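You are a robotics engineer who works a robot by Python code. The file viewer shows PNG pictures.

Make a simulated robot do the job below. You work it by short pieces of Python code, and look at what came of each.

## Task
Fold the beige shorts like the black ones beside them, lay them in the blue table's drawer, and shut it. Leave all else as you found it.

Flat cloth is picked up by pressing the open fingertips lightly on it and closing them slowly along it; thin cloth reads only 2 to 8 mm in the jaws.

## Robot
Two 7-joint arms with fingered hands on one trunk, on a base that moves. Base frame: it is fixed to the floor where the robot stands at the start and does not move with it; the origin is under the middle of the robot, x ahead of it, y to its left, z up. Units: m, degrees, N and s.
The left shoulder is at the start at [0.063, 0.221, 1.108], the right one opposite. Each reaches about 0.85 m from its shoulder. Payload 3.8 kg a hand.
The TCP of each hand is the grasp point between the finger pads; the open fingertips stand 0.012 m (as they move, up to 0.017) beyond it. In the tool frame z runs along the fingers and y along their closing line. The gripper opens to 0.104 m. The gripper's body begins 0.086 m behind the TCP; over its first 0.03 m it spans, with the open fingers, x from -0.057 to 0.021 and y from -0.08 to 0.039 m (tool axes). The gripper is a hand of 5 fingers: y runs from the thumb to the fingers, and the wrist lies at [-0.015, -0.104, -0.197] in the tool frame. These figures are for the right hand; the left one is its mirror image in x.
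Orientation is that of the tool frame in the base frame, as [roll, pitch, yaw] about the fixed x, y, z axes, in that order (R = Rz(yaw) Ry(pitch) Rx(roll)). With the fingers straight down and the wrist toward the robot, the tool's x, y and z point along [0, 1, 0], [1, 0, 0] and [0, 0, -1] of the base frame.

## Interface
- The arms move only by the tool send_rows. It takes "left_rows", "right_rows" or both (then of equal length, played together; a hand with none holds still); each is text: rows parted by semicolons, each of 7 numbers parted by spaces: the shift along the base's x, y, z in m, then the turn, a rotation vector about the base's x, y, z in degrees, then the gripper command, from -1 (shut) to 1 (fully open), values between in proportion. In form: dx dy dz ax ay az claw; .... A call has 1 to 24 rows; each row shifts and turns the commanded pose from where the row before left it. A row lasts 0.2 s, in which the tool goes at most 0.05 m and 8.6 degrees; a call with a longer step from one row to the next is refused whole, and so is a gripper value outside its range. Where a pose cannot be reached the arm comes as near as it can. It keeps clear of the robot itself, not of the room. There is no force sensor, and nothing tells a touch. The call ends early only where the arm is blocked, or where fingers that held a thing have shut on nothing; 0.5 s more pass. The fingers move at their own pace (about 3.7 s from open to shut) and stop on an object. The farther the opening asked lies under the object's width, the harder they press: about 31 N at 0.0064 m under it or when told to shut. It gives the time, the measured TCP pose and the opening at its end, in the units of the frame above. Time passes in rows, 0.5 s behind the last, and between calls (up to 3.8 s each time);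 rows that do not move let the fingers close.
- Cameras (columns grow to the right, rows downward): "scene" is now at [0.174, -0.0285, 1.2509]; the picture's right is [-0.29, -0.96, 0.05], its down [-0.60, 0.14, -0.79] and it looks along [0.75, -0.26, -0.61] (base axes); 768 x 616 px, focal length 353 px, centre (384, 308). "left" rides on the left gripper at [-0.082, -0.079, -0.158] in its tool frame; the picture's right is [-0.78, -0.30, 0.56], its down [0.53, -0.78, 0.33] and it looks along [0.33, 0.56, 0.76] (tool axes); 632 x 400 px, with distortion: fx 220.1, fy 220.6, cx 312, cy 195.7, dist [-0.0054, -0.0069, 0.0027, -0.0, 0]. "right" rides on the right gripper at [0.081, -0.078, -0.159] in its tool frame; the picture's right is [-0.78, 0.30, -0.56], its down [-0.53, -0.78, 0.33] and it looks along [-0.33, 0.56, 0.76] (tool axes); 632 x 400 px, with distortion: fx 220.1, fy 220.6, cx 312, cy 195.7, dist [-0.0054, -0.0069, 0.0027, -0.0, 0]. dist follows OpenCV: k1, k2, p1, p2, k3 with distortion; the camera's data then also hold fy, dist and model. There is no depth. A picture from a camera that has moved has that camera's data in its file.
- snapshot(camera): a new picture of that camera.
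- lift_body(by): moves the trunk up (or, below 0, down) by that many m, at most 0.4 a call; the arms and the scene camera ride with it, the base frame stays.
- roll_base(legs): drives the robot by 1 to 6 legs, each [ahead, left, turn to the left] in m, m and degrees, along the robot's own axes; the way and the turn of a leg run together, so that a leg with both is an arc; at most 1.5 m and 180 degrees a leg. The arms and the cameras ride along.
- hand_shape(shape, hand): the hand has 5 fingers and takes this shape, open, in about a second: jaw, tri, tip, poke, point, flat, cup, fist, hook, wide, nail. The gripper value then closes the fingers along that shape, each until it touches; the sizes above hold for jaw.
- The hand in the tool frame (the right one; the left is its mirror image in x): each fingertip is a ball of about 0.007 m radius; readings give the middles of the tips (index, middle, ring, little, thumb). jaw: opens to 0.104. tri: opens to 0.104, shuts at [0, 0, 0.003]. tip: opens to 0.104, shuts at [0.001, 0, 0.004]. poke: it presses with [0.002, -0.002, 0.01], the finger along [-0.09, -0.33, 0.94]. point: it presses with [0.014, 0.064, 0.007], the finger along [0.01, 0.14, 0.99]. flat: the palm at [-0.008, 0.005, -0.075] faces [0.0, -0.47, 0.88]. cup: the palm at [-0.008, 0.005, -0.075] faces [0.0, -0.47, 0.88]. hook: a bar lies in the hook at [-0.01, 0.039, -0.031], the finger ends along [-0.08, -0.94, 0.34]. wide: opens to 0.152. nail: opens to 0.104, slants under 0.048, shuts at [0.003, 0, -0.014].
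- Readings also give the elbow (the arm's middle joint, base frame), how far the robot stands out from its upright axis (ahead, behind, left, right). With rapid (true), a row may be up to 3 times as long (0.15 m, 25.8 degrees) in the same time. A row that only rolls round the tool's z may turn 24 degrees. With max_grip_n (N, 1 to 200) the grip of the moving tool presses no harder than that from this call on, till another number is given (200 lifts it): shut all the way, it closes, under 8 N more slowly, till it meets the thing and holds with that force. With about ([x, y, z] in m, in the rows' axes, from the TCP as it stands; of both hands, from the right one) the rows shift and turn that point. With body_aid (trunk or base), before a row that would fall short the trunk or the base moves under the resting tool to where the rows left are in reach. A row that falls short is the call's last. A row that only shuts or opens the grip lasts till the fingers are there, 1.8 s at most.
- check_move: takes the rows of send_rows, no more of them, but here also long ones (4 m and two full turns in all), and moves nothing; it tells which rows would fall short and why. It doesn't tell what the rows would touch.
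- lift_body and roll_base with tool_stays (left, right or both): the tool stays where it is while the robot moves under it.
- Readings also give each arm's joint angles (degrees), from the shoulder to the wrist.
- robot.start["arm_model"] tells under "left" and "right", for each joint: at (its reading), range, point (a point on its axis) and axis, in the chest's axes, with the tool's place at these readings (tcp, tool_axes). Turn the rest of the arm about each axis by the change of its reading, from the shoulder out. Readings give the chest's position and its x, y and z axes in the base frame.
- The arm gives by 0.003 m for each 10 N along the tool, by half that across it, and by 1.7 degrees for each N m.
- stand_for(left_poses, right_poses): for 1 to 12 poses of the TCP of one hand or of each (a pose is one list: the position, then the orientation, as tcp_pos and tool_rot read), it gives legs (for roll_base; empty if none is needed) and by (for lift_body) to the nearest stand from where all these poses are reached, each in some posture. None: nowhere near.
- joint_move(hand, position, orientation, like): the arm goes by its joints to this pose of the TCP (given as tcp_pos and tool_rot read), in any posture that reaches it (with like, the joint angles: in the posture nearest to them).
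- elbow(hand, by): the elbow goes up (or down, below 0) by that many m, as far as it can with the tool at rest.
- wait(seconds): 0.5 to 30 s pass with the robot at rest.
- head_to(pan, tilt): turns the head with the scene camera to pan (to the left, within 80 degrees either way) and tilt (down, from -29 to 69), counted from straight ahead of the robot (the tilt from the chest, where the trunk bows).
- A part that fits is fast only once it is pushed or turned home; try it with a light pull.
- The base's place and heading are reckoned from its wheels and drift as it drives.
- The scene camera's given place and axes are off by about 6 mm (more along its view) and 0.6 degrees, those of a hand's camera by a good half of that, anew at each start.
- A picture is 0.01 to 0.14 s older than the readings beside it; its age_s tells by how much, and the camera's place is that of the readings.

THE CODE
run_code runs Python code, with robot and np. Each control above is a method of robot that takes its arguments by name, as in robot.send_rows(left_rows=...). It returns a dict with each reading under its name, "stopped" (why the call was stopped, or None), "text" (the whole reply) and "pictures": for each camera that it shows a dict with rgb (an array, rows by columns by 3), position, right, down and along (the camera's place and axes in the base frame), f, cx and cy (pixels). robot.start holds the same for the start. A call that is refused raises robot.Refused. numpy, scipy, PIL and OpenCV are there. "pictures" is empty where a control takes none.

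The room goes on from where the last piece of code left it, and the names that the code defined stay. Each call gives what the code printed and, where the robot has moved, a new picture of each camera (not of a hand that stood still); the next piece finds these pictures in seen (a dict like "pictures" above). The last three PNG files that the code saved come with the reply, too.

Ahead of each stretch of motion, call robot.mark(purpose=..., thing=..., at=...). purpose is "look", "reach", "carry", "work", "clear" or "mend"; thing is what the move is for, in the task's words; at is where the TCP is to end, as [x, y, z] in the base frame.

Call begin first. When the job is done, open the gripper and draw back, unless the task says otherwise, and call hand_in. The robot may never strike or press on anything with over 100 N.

Request:
begin()

```text
The code runs in /workdir/runs/start0.
clock: 0.0
left_tcp_pos: [0.5477, -0.0166, 1.0025]
left_tool_rot: [179.8, 0.0, 89.6]
left_gripper_width: 0.1037
left_shape: jaw
left_fingertips: [[-0.006, 0.0571, 0.0026], [0.0109, 0.0588, 0.0037], [0.0275, 0.0599, -0.0003], [0.0431, 0.0574, -0.0191], [0.0004, -0.0592, 0.0018]]
left_joint angles: [95.4, 20.1, -69.4, 98.9, 51.3, -97.8, 68.2]
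left_elbow: [0.347, 0.295, 1.092]
right_tcp_pos: [0.3717, -0.4331, 0.8419]
right_tool_rot: [-179.7, -0.4, 90.4]
right_gripper_width: 0.1037
right_shape: jaw
right_fingertips: [[0.0056, 0.0585, 0.0025], [-0.0107, 0.0593, 0.0039], [-0.0273, 0.0582, -0.0003], [-0.0423, 0.0571, -0.0191], [-0.0006, -0.0592, 0.0016]]
right_joint angles: [-31.9, 45.6, 48.6, 130.5, 61.6, -70.4, 3.7]
right_elbow: [-0.0499, -0.4451, 0.9559]
trunk travel left (down, up): [-0.19, 0.266]
robot x, y, heading: [0.0006, 0.0003, -0.1]
stands out: [0.63, 0.32, 0.36, 0.51]
chest position: [0.024, -0.0001, 1.1154]
chest axes: [[0.9827, 0.0, -0.1854], [0.0, 1.0, 0.0001], [0.1854, -0.0001, 0.9827]]
head pan, tilt: [-17.1, 27.5]
at 0 s; pictures: scene, right, left
```

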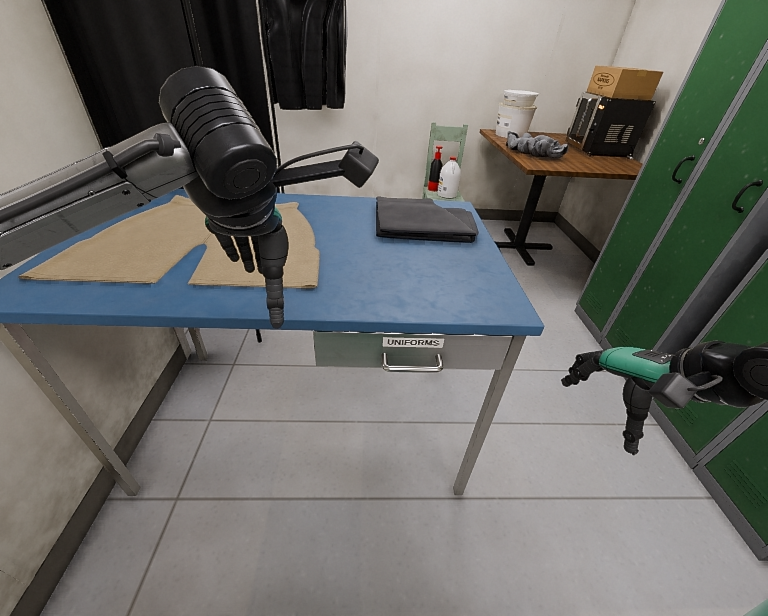

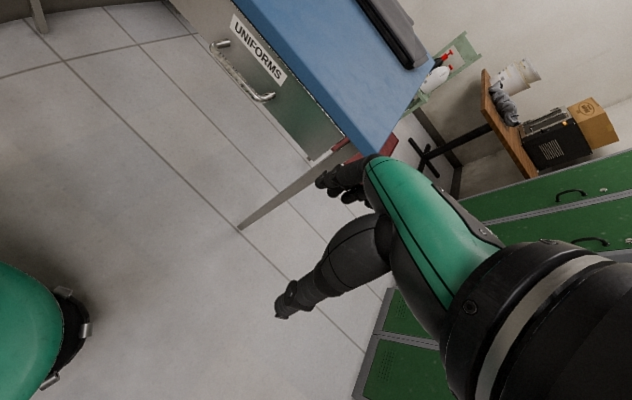

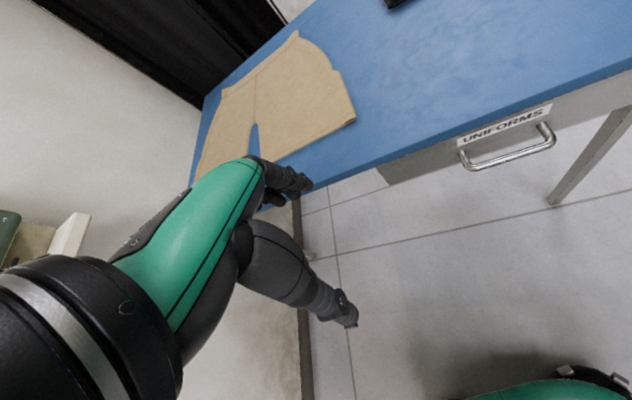

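```python
import cv2, json
from PIL import Image
s=robot.start
for k,v in s.items():
    if k!='pictures': print(k,v)
for c,p in s['pictures'].items():
    print(c,{k:v for k,v in p.items() if k!='rgb'})
    Image.fromarray(p['rgb']).save(f'/workdir/s0_{c}.png')
def crop(p,box,sc,name):
    im=Image.fromarray(p['rgb'] if isinstance(p,dict) else p).crop(box)
    im=im.resize((int(im.width*sc),int(im.height*sc)),Image.LANCZOS); im.save(name)
P0=s['pictures']
crop(P0['scene'],(340,170,560,390),5,'a.png')
crop(P0['scene'],(0,160,340,340),4,'b.png')
crop(P0['left'],(170,0,440,210),5,'c.png')
```

```text
stopped None
text clock: 0.0
left_tcp_pos: [0.5477, -0.0166, 1.0025]
left_tool_rot: [179.8, 0.0, 89.6]
left_gripper_width: 0.1037
left_shape: jaw
left_fingertips: [[-0.006, 0.0571, 0.0026], [0.0109, 0.0588, 0.0037], [0.0275, 0.0599, -0.0003], [0.0431, 0.0574, -0.0191], [0.0004, -0.0592, 0.0018]]
left_joint angles: [95.4, 20.1, -69.4, 98.9, 51.3, -97.8, 68.2]
left_elbow: [0.347, 0.295, 1.092]
right_tcp_pos: [0.3717, -0.4331, 0.8419]
right_tool_rot: [-179.7, -0.4, 90.4]
right_gripper_width: 0.1037
right_shape: jaw
right_fingertips: [[0.0056, 0.0585, 0.0025], [-0.0107, 0.0593, 0.0039], [-0.0273, 0.0582, -0.0003], [-0.0423, 0.0571, -0.0191], [-0.0006, -0.0592, 0.0016]]
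right_joint angles: [-31.9, 45.6, 48.6, 130.5, 61.6, -70.4, 3.7]
right_elbow: [-0.0499, -0.4451, 0.9559]
trunk travel left (down, up): [-0.19, 0.266]
robot x, y, heading: [0.0006, 0.0003, -0.1]
stands out: [0.63, 0.32, 0.36, 0.51]
chest position: [0.024, -0.0001, 1.1154]
chest axes: [[0.9827, 0.0, -0.1854], [0.0, 1.0, 0.0001], [0.1854, -0.0001, 0.9827]]
head pan, tilt: [-17.1, 27.5]
clock 0.0
left_tcp_pos [0.5477, -0.0166, 1.0025]
left_tool_rot [179.8, 0.0, 89.6]
left_gripper_width 0.1037
left_shape jaw
left_fingertips [[-0.006, 0.0571, 0.0026], [0.0109, 0.0588, 0.0037], [0.0275, 0.0599, -0.0003], [0.0431, 0.0574, -0.0191], [0.0004, -0.0592, 0.0018]]
left_joint angles [95.4, 20.1, -69.4, 98.9, 51.3, -97.8, 68.2]
left_elbow [0.347, 0.295, 1.092]
right_tcp_pos [0.3717, -0.4331, 0.8419]
right_tool_rot [-179.7, -0.4, 90.4]
right_gripper_width 0.1037
right_shape jaw
right_fingertips [[0.0056, 0.0585, 0.0025], [-0.0107, 0.0593, 0.0039], [-0.0273, 0.0582, -0.0003], [-0.0423, 0.0571, -0.0191], [-0.0006, -0.0592, 0.0016]]
right_joint angles [-31.9, 45.6, 48.6, 130.5, 61.6, -70.4, 3.7]
right_elbow [-0.0499, -0.4451, 0.9559]
trunk travel left (down, up) [-0.19, 0.266]
robot x, y, heading [0.0006, 0.0003, -0.1]
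stands out [0.63, 0.32, 0.36, 0.51]
chest position [0.024, -0.0001, 1.1154]
chest axes [[0.9827, 0.0, -0.1854], [0.0, 1.0, 0.0001], [0.1854, -0.0001, 0.9827]]
head pan, tilt [-17.1, 27.5]
arm_model {'left': {'at': [95.38, 20.1, -69.4, 98.87, 51.3, -97.83, 68.24], 'range': [[-66.0, 170.0], [-23.0, 147.0], [-147.0, 147.0], [2.0, 144.0], [-164.0, 164.0], [-115.0, 115.0], [-172.0, 172.0]], 'point': [[0.0397, 0.1522, 0.0002], [0.0397, 0.2212, 0.0002], [0.1216, 0.2513, 0.0079], [0.3212, 0.2955, 0.0372], [0.3645, 0.2049, 0.0796], [0.3956, -0.0007, 0.1604], [0.4364, -0.0009, 0.1236]], 'axis': [[0.0, -1.0, 0.0001], [-0.094, 0.0001, 0.9956], [-0.935, -0.3436, -0.0883], [0.2084, -0.3306, -0.9205], [-0.1394, 0.9215, -0.3625], [-0.6252, -0.3658, -0.6894], [-0.7418, 0.0038, 0.6706]], 'slides': [False, False, False, False, False, False, False], 'tcp': [0.5353, -0.0163, -0.0135], 'tool_axes': [[0.0064, 1.0, 0.0014], [0.982, -0.0065, 0.1888], [0.1888, 0.0002, -0.982]]}, 'right': {'at': [-31.93, 45.6, 48.57, 130.51, 61.55, -70.43, 3.71], 'range': [[-66.0, 170.0], [-23.0, 147.0], [-147.0, 147.0], [2.0, 144.0], [-164.0, 164.0], [-115.0, 115.0], [-172.0, 172.0]], 'point': [[0.0397, -0.152, 0.0002], [0.0397, -0.221, 0.0002], [0.0073, -0.2836, -0.0518], [-0.0433, -0.4452, -0.1701], [0.0572, -0.4645, -0.1325], [0.2541, -0.4499, -0.0287], [0.2946, -0.4494, -0.0659]], 'axis': [[0.0, -1.0, 0.0001], [-0.8488, 0.0001, 0.5286], [-0.3699, -0.7146, -0.5938], [-0.3865, -0.4629, 0.7977], [0.8826, 0.0654, 0.4655], [0.0512, -0.9978, 0.043], [0.7359, 0.0086, -0.677]], 'slides': [False, False, False, False, False, False, False], 'tcp': [0.3923, -0.433, -0.2038], 'tool_axes': [[-0.0075, 1.0, 0.0046], [0.9836, 0.0065, 0.1803], [0.1803, 0.0059, -0.9836]]}}
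scene {'position': array([ 0.174 , -0.0285,  1.2509]), 'right': array([-0.2893, -0.9557,  0.0545]), 'down': array([-0.5976,  0.1359, -0.7902]), 'along': array([ 0.7478, -0.2612, -0.6105]), 'f': 353.3, 'cx': 384.0, 'cy': 308.0, 'age_s': 0.024}
right {'position': array([ 0.2934, -0.3528,  1.0017]), 'right': array([ 0.3037, -0.7777,  0.5504]), 'down': array([-0.7751, -0.5377, -0.3319]), 'along': array([ 0.554 , -0.3258, -0.766 ]), 'f': 220.1, 'cx': 312.0, 'cy': 195.7, 'fy': 220.6, 'dist': array([-0.0054, -0.0069,  0.0027, -0.    ,  0.    ]), 'model': 'radial', 'age_s': 0.047}
left {'position': array([ 0.4682, -0.0974,  1.1606]), 'right': array([-0.2989, -0.7739, -0.5585]), 'down': array([-0.772 ,  0.54  , -0.3352]), 'along': array([ 0.561 ,  0.331 , -0.7588]), 'f': 220.1, 'cx': 312.0, 'cy': 195.7, 'fy': 220.6, 'dist': array([-0.0054, -0.0069,  0.0027, -0.    ,  0.    ]), 'model': 'radial', 'age_s': 0.043}
at 0 s; pictures: a.png, b.png, c.png
```

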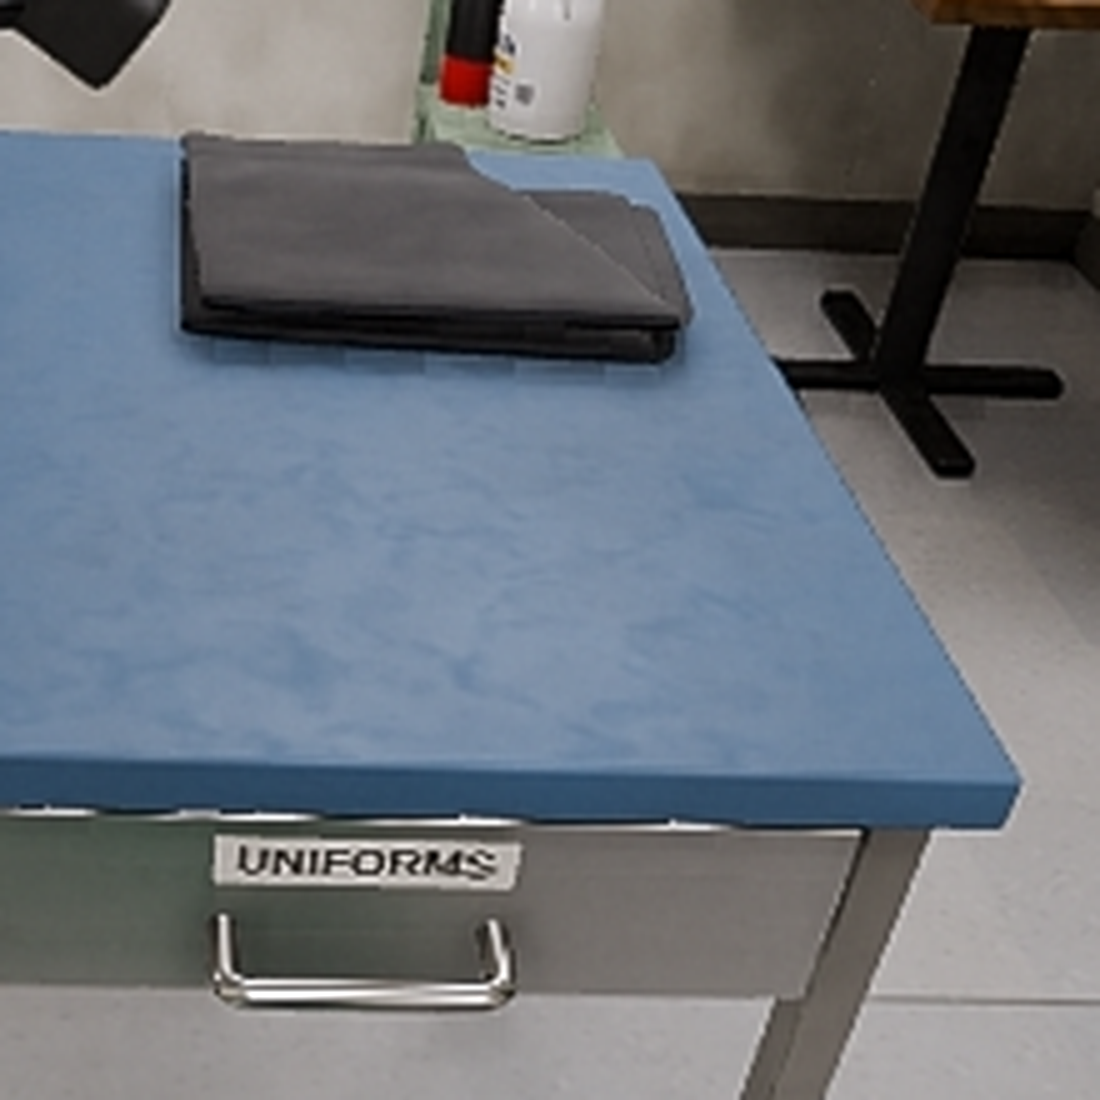

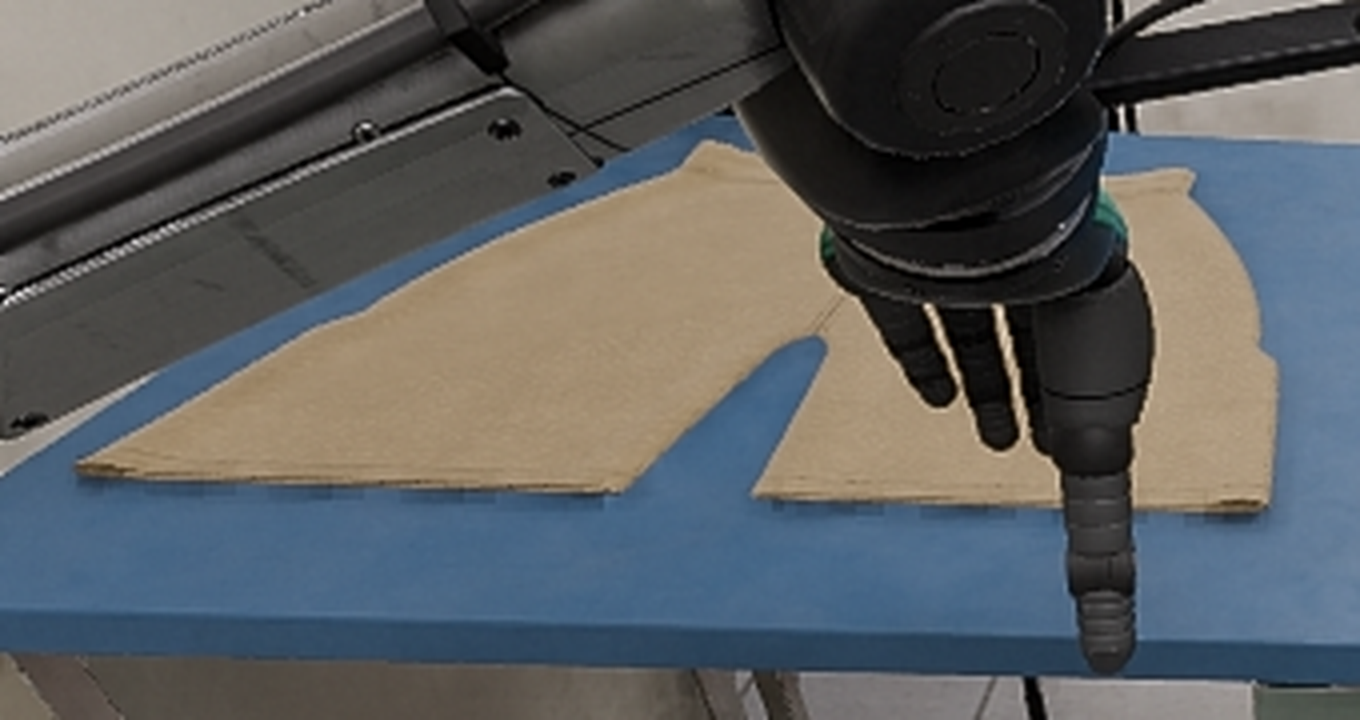

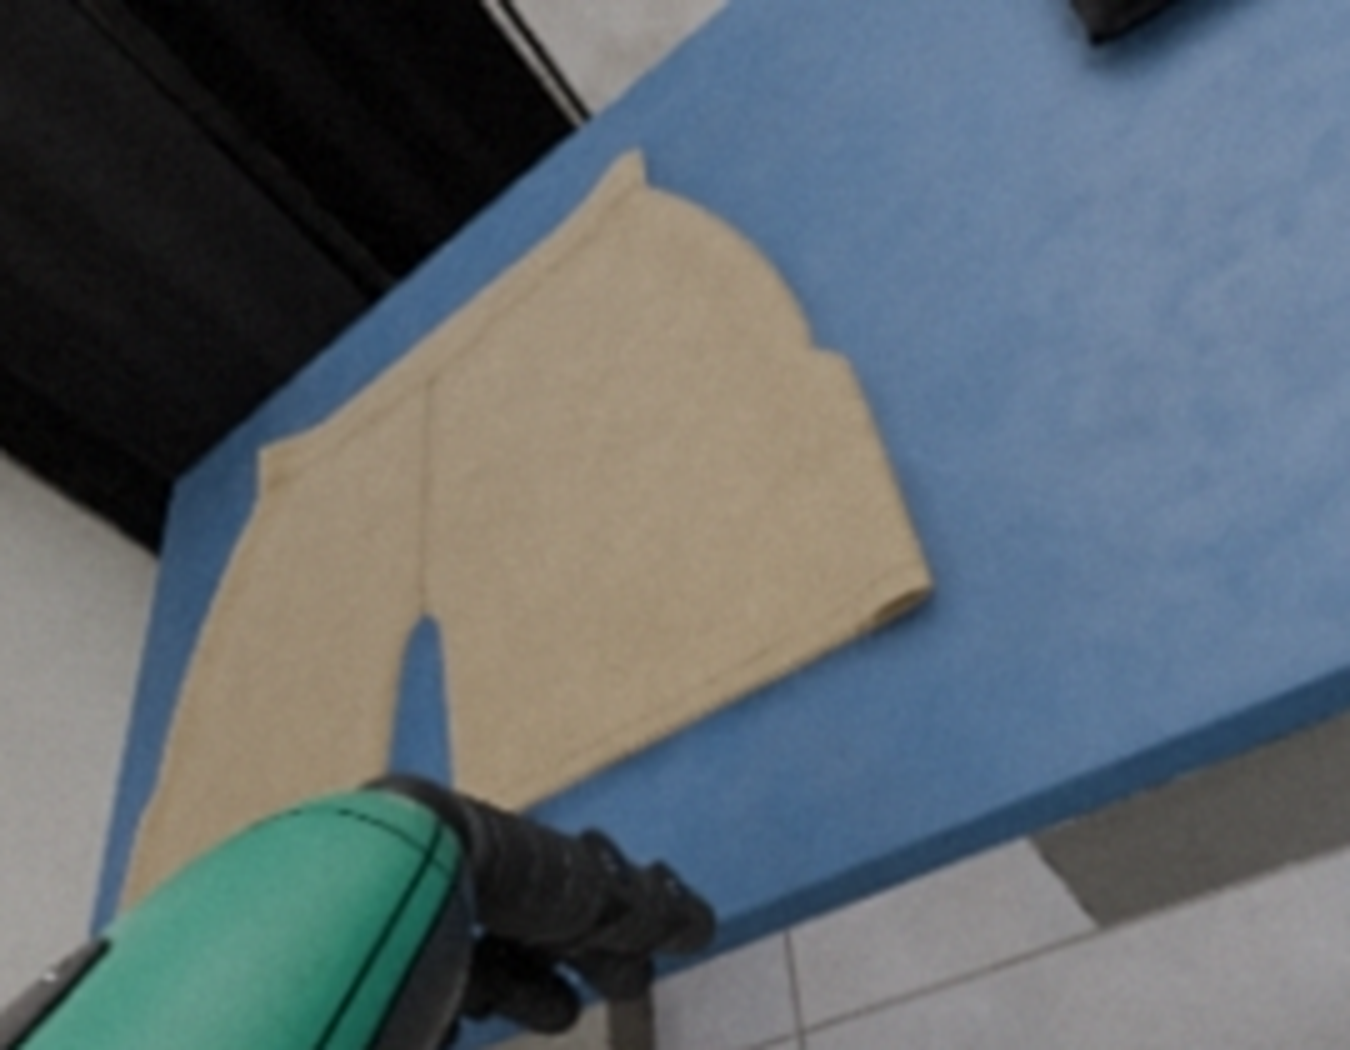

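```python
np.set_printoptions(precision=4,suppress=True,linewidth=150)
def ray(p,uv):
    u,v=uv
    if 'dist' in p:
        K=np.array([[p['f'],0,p['cx']],[0,p['fy'],p['cy']],[0,0,1]])
        x,y=cv2.undistortPoints(np.array([[[u,v]]],float),K,np.array(p['dist'],float))[0,0]
    else: x,y=(u-p['cx'])/p['f'],(v-p['cy'])/p['f']
    d=np.array(p['along'])+x*np.array(p['right'])+y*np.array(p['down'])
    return np.array(p['position']),d/np.linalg.norm(d)
def onz(p,uv,z):
    o,d=ray(p,uv); return o+d*(z-o[2])/d[2]
def tri(*obs):
    A=np.zeros((3,3));b=np.zeros(3);R=[]
    for p,uv in obs:
        o,d=ray(p,uv);M=np.eye(3)-np.outer(d,d);A+=M;b+=M@o;R.append((o,M))
    x=np.linalg.solve(A,b)
    return x,[round(float(np.linalg.norm(M@(x-o))),4) for o,M in R]
def proj(p,X):
    X=np.atleast_2d(np.array(X,float))-p['position']
    c=np.stack([X@p['right'],X@p['down'],X@p['along']],1)
    x,y=c[:,0]/c[:,2],c[:,1]/c[:,2]
    if 'dist' in p:
        k1,k2,p1,p2,k3=p['dist'];r2=x*x+y*y;k=1+k1*r2+k2*r2*r2+k3*r2**3
        x,y=x*k+2*p1*x*y+p2*(r2+2*x*x),y*k+p1*(r2+2*y*y)+2*p2*x*y
        return np.stack([x*p['f']+p['cx'],y*p['fy']+p['cy']],1)
    return np.stack([x*p['f']+p['cx'],y*p['f']+p['cy']],1)
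S,L,R_=P0['scene'],P0['left'],P0['right']
print('hem R outer',tri((S,(317.5,286.5)),(L,(170+931/5,590/5))))
print('waist R',tri((S,(298,203)),(L,(170+638/5,150/5))))
print('waist L',tri((S,(176,195.5)),(L,(170+260/5,452/5))))
print('crotch',tri((S,(203.5,244)),(L,(170+426/5,614/5))))
print('table corner FR',tri((S,(543.7,326)),(R_,(369,154))))
crop(R_,(180,0,460,200),5,'a.png')
crop(L,(360,60,632,220),5,'b.png')
def ortho(p,z,xr,yr,res=0.001):
    xs=np.arange(xr[1],xr[0],-res);ys=np.arange(yr[1],yr[0],-res)
    Y,X=np.meshgrid(ys,xs)
    uv=proj(p,np.stack([X.ravel(),Y.ravel(),np.full(X.size,z)],1)).astype(np.float32)
    im=cv2.remap(p['rgb'],uv[:,0].reshape(X.shape),uv[:,1].reshape(X.shape),cv2.INTER_CUBIC)
    return im
```

```text
hem R outer (array([ 0.8572, -0.1035,  0.7834]), [0.0021, 0.0021])
waist R (array([ 1.6067, -0.1263,  0.6982]), [0.0065, 0.0065])
waist L (array([1.4621, 0.2706, 0.8054]), [0.0084, 0.0084])
crotch (array([1.1447, 0.1682, 0.7761]), [0.0038, 0.0038])
table corner FR (array([ 0.5933, -0.5185,  0.7944]), [0.0076, 0.0076])
at 0 s; pictures: a.png, b.png
```

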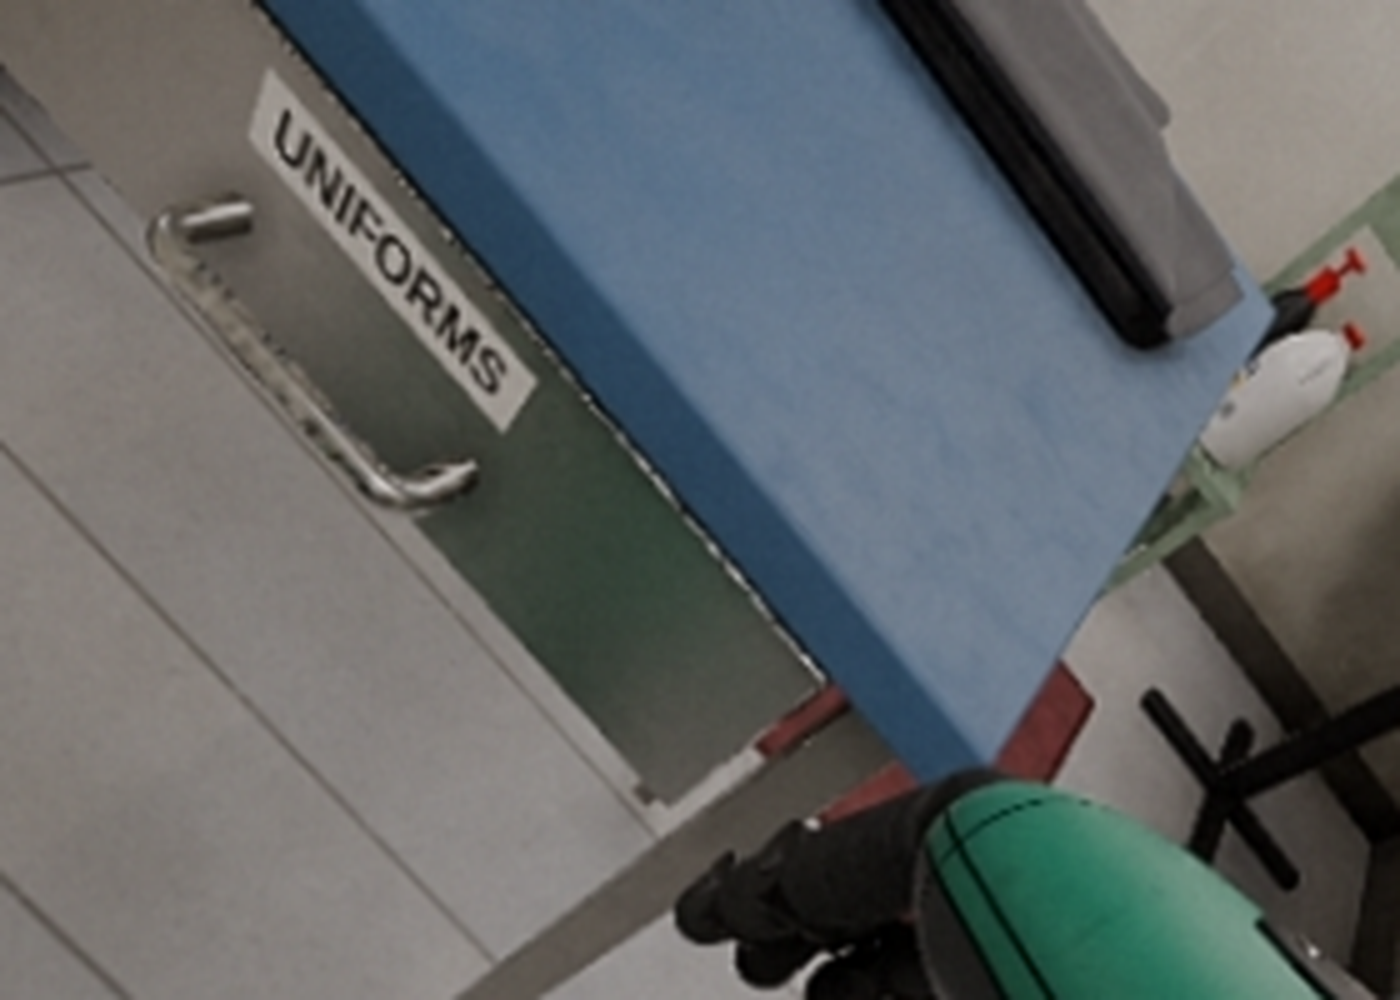

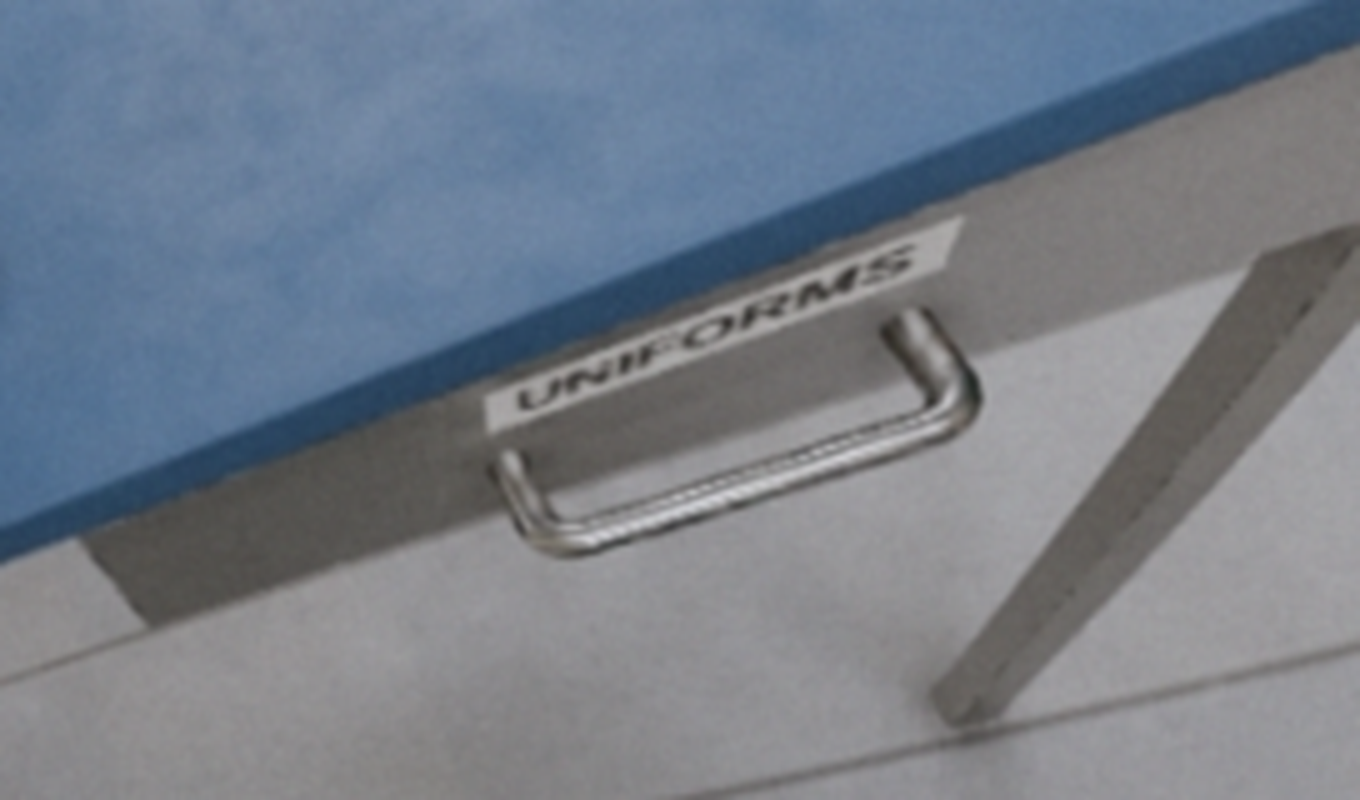

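```python
a=lambda x,y:(180+x/5-.4,y/5-.4); b=lambda x,y:(360+x/5-.4,60+y/5-.4); c=lambda x,y:(340+x/5-.4,170+y/5-.4)
print('label TL',tri((S,c(215,836)),(R_,a(270,68)),(L,b(484,397))))
print('label BL',tri((S,c(215,885)),(R_,a(249,136)),(L,b(488,434))))
print('label TR',tri((S,c(521,843)),(R_,a(538,380)),(L,b(965,215))))
print('label BR',tri((S,c(515,889)),(R_,a(503,433)),(L,b(945,268))))
print('handle base L',tri((S,c(222,918)),(R_,a(248,213)),(L,b(508,458))))
print('handle base R',tri((S,c(490,925)),(R_,a(474,474)),(L,b(903,322))))
print('handle cor L',tri((S,c(228,992)),(R_,a(163,235)),(L,b(555,541))))
print('handle cor R',tri((S,c(505,994)),(R_,a(390,497)),(L,b(965,410))))
print('table FR',tri((S,c(1020,782)),(R_,a(992,765))))
print('table BR',tri((S,c(648,160)),(R_,a(1274,315))))
print('drawer BR',tri((S,c(803,997)),(R_,a(665,808))))
print('drawer BL',tri((S,(315.5,365.5)),(L,b(148,627))))
print('leg foot',tri((S,(458,493)),(R_,(240,228)),(L,b(965,718))))
for z in (0.78,):
    Image.fromarray(ortho(S,z,(0.5,1.6),(-0.7,0.8))).save('a.png')
    Image.fromarray(ortho(L,z,(0.5,1.6),(-0.7,0.8))).save('b.png')
```

```text
label TL (array([ 0.6811, -0.2119,  0.7624]), [0.0049, 0.0037, 0.0079])
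label BL (array([ 0.6801, -0.212 ,  0.7375]), [0.0047, 0.0032, 0.0078])
label TR (array([ 0.6449, -0.3336,  0.7654]), [0.0058, 0.004, 0.0087])
label BR (array([ 0.6439, -0.3337,  0.7404]), [0.005, 0.0044, 0.0086])
handle base L (array([ 0.6813, -0.2181,  0.7128]), [0.0051, 0.0032, 0.0074])
handle base R (array([ 0.6493, -0.3307,  0.7127]), [0.0062, 0.003, 0.0075])
handle cor L (array([ 0.6425, -0.2088,  0.7124]), [0.0054, 0.0033, 0.0084])
handle cor R (array([ 0.6088, -0.3166,  0.7171]), [0.0043, 0.0057, 0.0092])
table FR (array([ 0.6013, -0.5281,  0.7949]), [0.0, 0.0])
table BR (array([ 1.2583, -0.7019,  0.7971]), [0.0004, 0.0004])
drawer BR (array([ 0.6099, -0.467 ,  0.6702]), [0.0015, 0.0015])
drawer BL (array([ 0.7376, -0.0755,  0.6511]), [0.0042, 0.0042])
leg foot (array([ 0.6295, -0.5044,  0.0289]), [0.0057, 0.0052, 0.0108])
at 0 s; pictures: a.png, b.png
```

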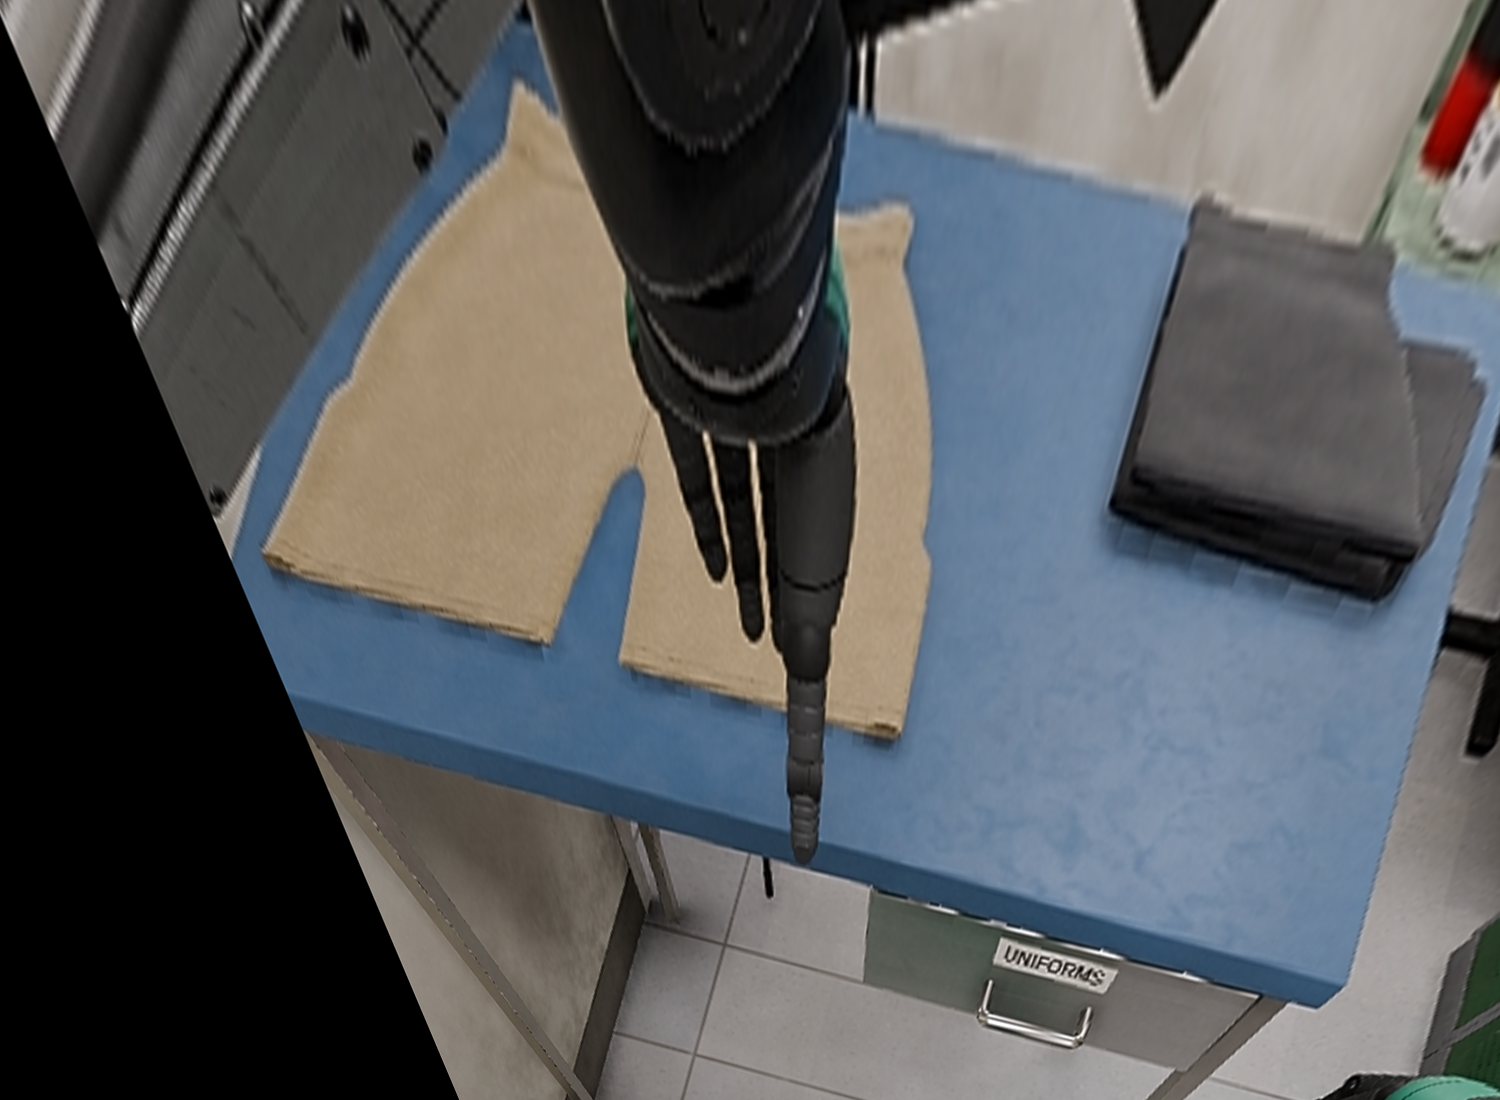

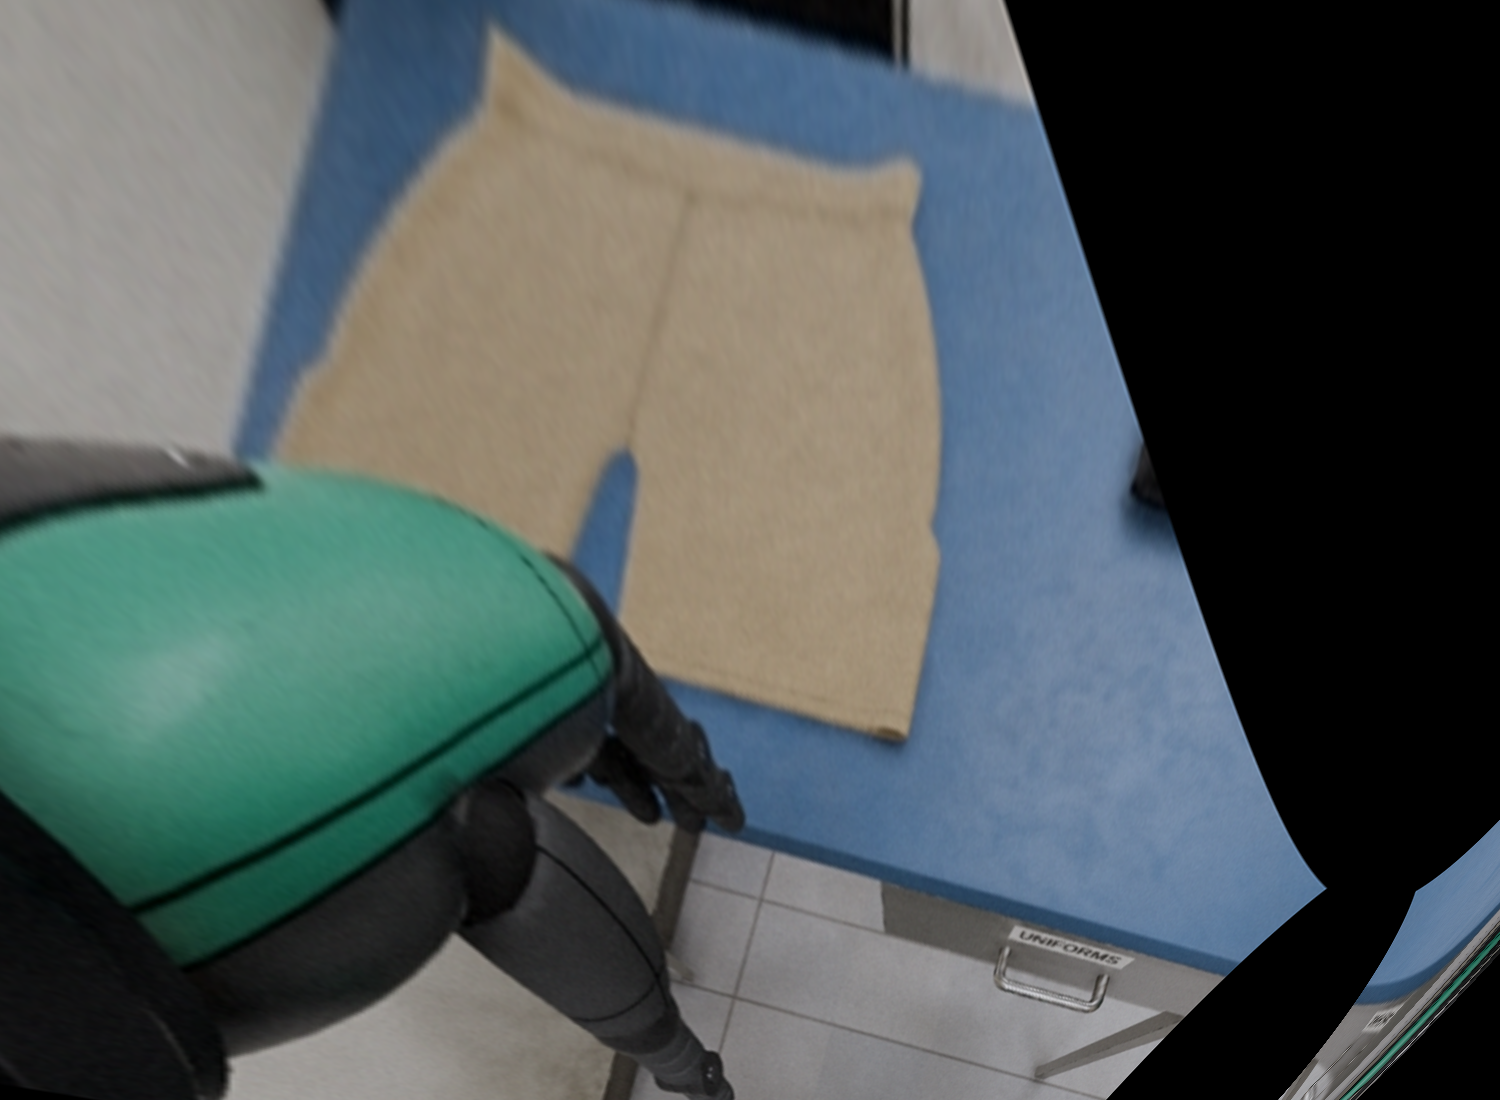

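```python
ZT=0.797
FR=onz(S,c(1020,782),ZT);BR=onz(S,c(648,160),ZT);FL_=onz(S,(0,312),ZT)
print(FR,BR,FL_, np.degrees(np.arctan2(*(BR-FR)[[1,0]])), np.degrees(np.arctan2(*(FL_-FR)[[1,0]])))
th=np.radians(-15.0);U=np.array([np.cos(th),np.sin(th),0]);V=np.array([-np.sin(th),np.cos(th),0])
T=lambda X:np.array([(X-FR)@U,(X-FR)@V,X[2]])
for n,uv in dict(hemLo=(19.5,277),hemLi=(155,282),hemRi=(188.5,283.5),hemRo=(317.5,286),crotch=(203.5,244),wL=(176,195.5),wR=(298,203),tabL=(0,279),tabBL=(180,189)).items():
    print(n,T(onz(S,uv,ZT+0.008)))
for n,uv in dict(wall1=(28,616),wall2=(185,362),legFL=(131,494),legFR=(458,493),legBL=(200,360),lock1=(577,312),lock2=(768,560)).items():
    print(n,T(onz(S,uv,0)))
for n,uv in dict(nl=c(185,330),nr=c(670,358)).items(): print(n,T(onz(S,uv,ZT+0.003)))
for n,uv in dict(nl=c(202,297),nr=c(680,316),fl=c(183,135),fr=c(462,146)).items(): print(n,T(onz(S,uv,ZT+0.035)))
for n,uv in dict(a=c(660,208),b=c(520,192),c=c(692,310)).items(): print(n,T(onz(S,uv,ZT+0.017)))
print('robot',T(np.zeros(3)))
for z in (0.05,0.2,0.3):
  print(z,onz(R_,(90,325),z),onz(R_,(60,320),z),onz(R_,(5,265),z),onz(L,(560,378),z))
crop(R_,(0,240,160,400),5,'a.png');crop(L,(432,330,632,400),5,'b.png')
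crop(S,(365,185,490,250),11,'c.png')
```

```text
[ 0.5993 -0.5258  0.797 ] [ 1.2577 -0.7012  0.797 ] [0.8799 0.4925 0.797 ] -14.915999376496536 74.59410653863662
hemLo [0.1149 1.0965 0.805 ]
hemLi [0.1098 0.8178 0.805 ]
hemRi [0.1075 0.7471 0.805 ]
hemRo [0.1112 0.4721 0.805 ]
crotch [0.2864 0.7803 0.805 ]
wL [0.6054 0.9819 0.805 ]
wR [0.5838 0.5894 0.805 ]
tabL [0.1056 1.128  0.805 ]
tabBL [0.6645 0.9937 0.805 ]
wall1 [-0.2731  1.226   0.    ]
wall2 [0.6333 1.1908 0.    ]
legFL [0.0363 1.1258 0.    ]
legFR [0.0317 0.0244 0.    ]
legBL [0.6473 1.1282 0.    ]
lock1 [ 1.0843 -0.9115  0.    ]
lock2 [-0.1825 -0.9314  0.    ]
nl [0.379  0.3371 0.8   ]
nr [0.3654 0.0604 0.8   ]
nl [0.3546 0.3296 0.832 ]
nr [0.3527 0.0645 0.832 ]
fl [0.5971 0.3364 0.832 ]
fr [0.5985 0.1519 0.832 ]
a [0.5511 0.026  0.814 ]
b [0.5686 0.1152 0.814 ]
c [0.3996 0.0422 0.814 ]
robot [-0.715   0.3528  0.    ]
0.05 [ 0.1579 -0.2568  0.05  ] [ 0.1462 -0.1866  0.05  ] [0.2142 0.0084 0.05  ] [ 0.176  -0.1722  0.05  ]
0.2 [ 0.1792 -0.2719  0.2   ] [ 0.1694 -0.2128  0.2   ] [ 0.2267 -0.0485  0.2   ] [ 0.2155 -0.1621  0.2   ]
0.3 [ 0.1935 -0.282   0.3   ] [ 0.1849 -0.2302  0.3   ] [ 0.235  -0.0865  0.3   ] [ 0.2418 -0.1553  0.3   ]
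at 0 s; pictures: a.png, b.png, c.png
```

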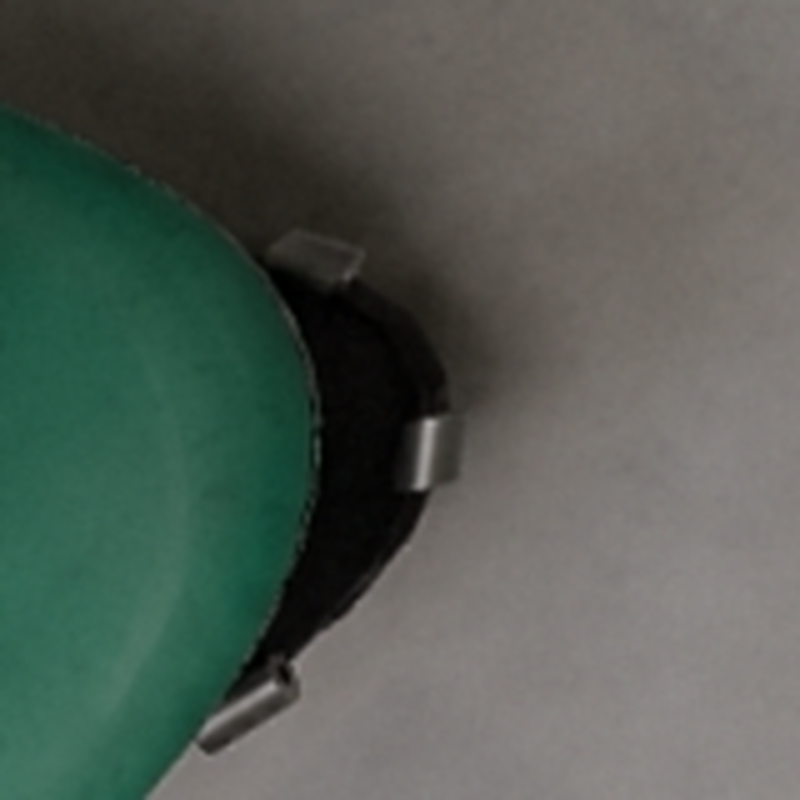

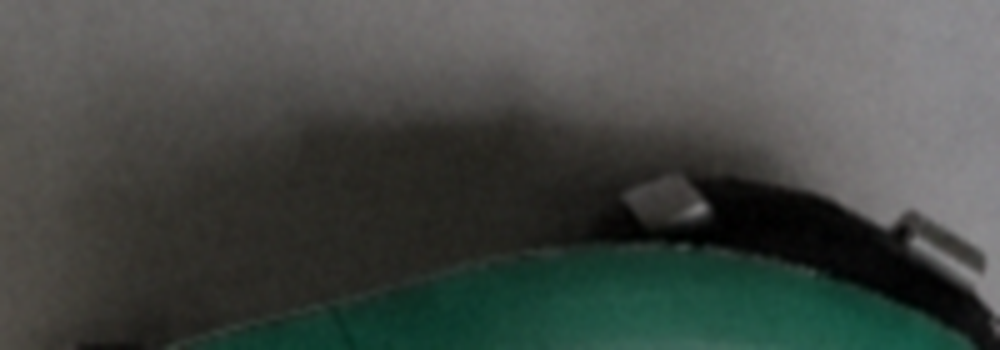

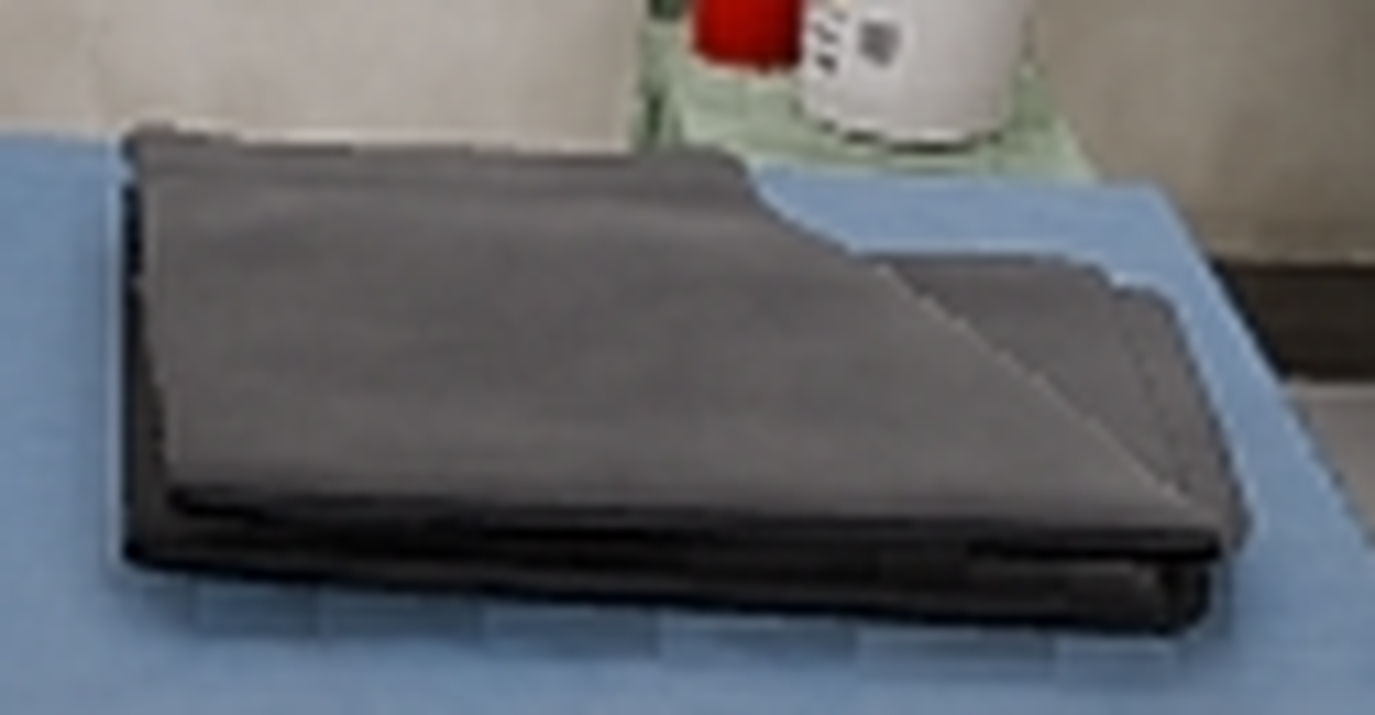

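```python
from scipy.spatial.transform import Rotation as Rot
def show(r):
    print(r['text'] if isinstance(r,dict) and 'text' in r else r)
for x in (0.7,0.75,0.8,0.85,0.9,1.0,1.3):
    r=robot.stand_for(right_poses=[[x,-0.22,0.80,180,0,90]])
    print(x,r['text'])
for x in (0.7,0.75,0.8,0.85,0.9):
    r=robot.check_move(right_rows=f"{x-0.3717} {0.433-0.22} -0.04 0 0 0 1")
    print(x,r['text'])
```

```text
0.7 legs: []
by: -0.1
0.75 legs: [[0.075, 0.0, 0.0]]
by: -0.1
0.8 legs: [[0.15, 0.0, 0.0]]
by: 0.0
0.85 legs: [[0.15, 0.0, 0.0]]
by: -0.1
0.9 legs: [[0.225, 0.0, 0.0]]
by: -0.1
1.0 legs: [[0.3, 0.0, 0.0]]
by: -0.1
1.3 legs: [[0.525, 0.075, 0.0], [0.0, 0.0, 30.0]]
by: -0.1
0.7 every row is in reach
right fingertips at the last pose, as now bent (base frame): [[0.758, -0.214, 0.799], [0.759, -0.231, 0.798], [0.759, -0.248, 0.802], [0.757, -0.263, 0.821], [0.641, -0.22, 0.801]]
0.75 every row is in reach
right fingertips at the last pose, as now bent (base frame): [[0.808, -0.214, 0.799], [0.809, -0.231, 0.798], [0.809, -0.248, 0.802], [0.807, -0.263, 0.821], [0.691, -0.22, 0.801]]
0.8 right hand would fall short: row 1 (row 1: the arm is stretched; short by 0.023 m and 0.0 degrees; the last pose is in reach with the trunk moved by -0.15 m; with body_aid the robot looks for a place from which the rows are in reach)
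right fingertips at the last pose, as now bent (base frame): [[0.858, -0.214, 0.799], [0.859, -0.231, 0.798], [0.859, -0.248, 0.802], [0.857, -0.263, 0.821], [0.741, -0.22, 0.801]]
0.85 right hand would fall short: row 1 (row 1: the arm is stretched; short by 0.077 m and 0.0 degrees; the last pose is in reach with the trunk moved by -0.15 m; with body_aid the robot looks for a place from which the rows are in reach)
right fingertips at the last pose, as now bent (base frame): [[0.908, -0.214, 0.799], [0.909, -0.231, 0.798], [0.909, -0.248, 0.802], [0.907, -0.263, 0.821], [0.791, -0.22, 0.801]]
0.9 right hand would fall short: row 1 (row 1: the arm is stretched; short by 0.132 m and 0.0 degrees; no clear posture reaches the last pose from here; it does with the base 0.1 m ahead and 0.0 to the left and the trunk moved by -0.15; with body_aid the robot looks for a place from which the rows are in reach)
right fingertips at the last pose, as now bent (base frame): [[0.958, -0.214, 0.799], [0.959, -0.231, 0.798], [0.959, -0.248, 0.802], [0.957, -0.263, 0.821], [0.841, -0.22, 0.801]]
at 0 s; pictures: scene
```

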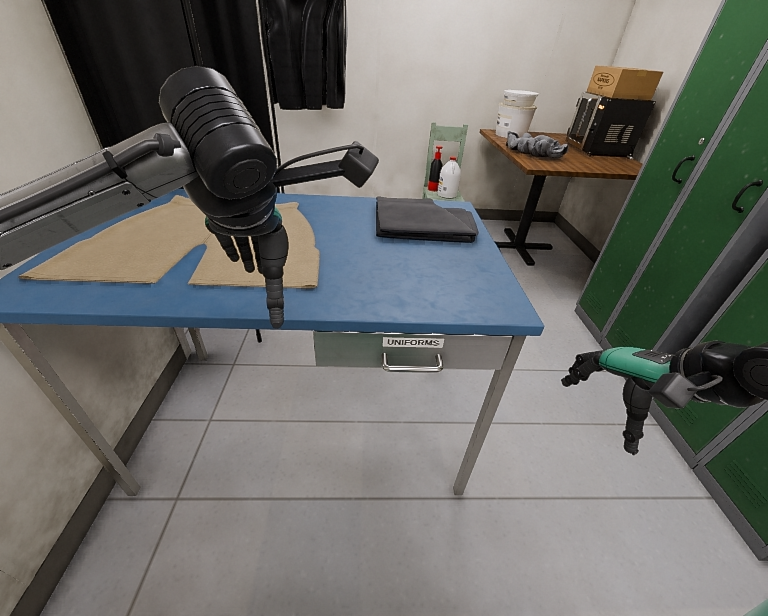

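```python
robot.mark(purpose="look",thing="room between the trunk and the blue table",at=[0.3717,-0.4331,0.8419])
r=robot.head_to(pan=0,tilt=58)
print(r['text'])
p=r['pictures']['scene'];print({k:v for k,v in p.items() if k!='rgb'})
S1=p
```

```text
clock: 1.4
left_tcp_pos: [0.5477, -0.0166, 1.0025]
left_tool_rot: [179.8, 0.0, 89.6]
left_gripper_width: 0.1037
left_shape: jaw
left_fingertips: [[-0.006, 0.0571, 0.0026], [0.0109, 0.0588, 0.0037], [0.0275, 0.0599, -0.0003], [0.0431, 0.0574, -0.0191], [0.0004, -0.0592, 0.0018]]
left_joint angles: [95.4, 20.1, -69.4, 98.9, 51.3, -97.8, 68.2]
left_elbow: [0.347, 0.295, 1.092]
right_tcp_pos: [0.3717, -0.4331, 0.8419]
right_tool_rot: [-179.7, -0.4, 90.4]
right_gripper_width: 0.1037
right_shape: jaw
right_fingertips: [[0.0056, 0.0585, 0.0025], [-0.0107, 0.0593, 0.0039], [-0.0273, 0.0582, -0.0003], [-0.0423, 0.0571, -0.0191], [-0.0006, -0.0592, 0.0016]]
right_joint angles: [-31.9, 45.6, 48.6, 130.5, 61.6, -70.4, 3.7]
right_elbow: [-0.0499, -0.4451, 0.9559]
trunk travel left (down, up): [-0.19, 0.266]
robot x, y, heading: [0.0006, 0.0003, -0.1]
stands out: [0.63, 0.32, 0.36, 0.51]
chest position: [0.0239, -0.0001, 1.1154]
chest axes: [[0.9827, 0.0001, -0.1854], [0.0, 1.0, 0.0001], [0.1854, -0.0001, 0.9827]]
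head pan, tilt: [0.0, 58.0]
Traceback (most recent call last):
  File "code6", line 4, in <module>
    p=r['pictures']['scene'];print({k:v for k,v in p.items() if k!='rgb'})
      ~~~~~~~~~~~~~^^^^^^^^^
KeyError: 'scene'
at 1 s; pictures: scene
```

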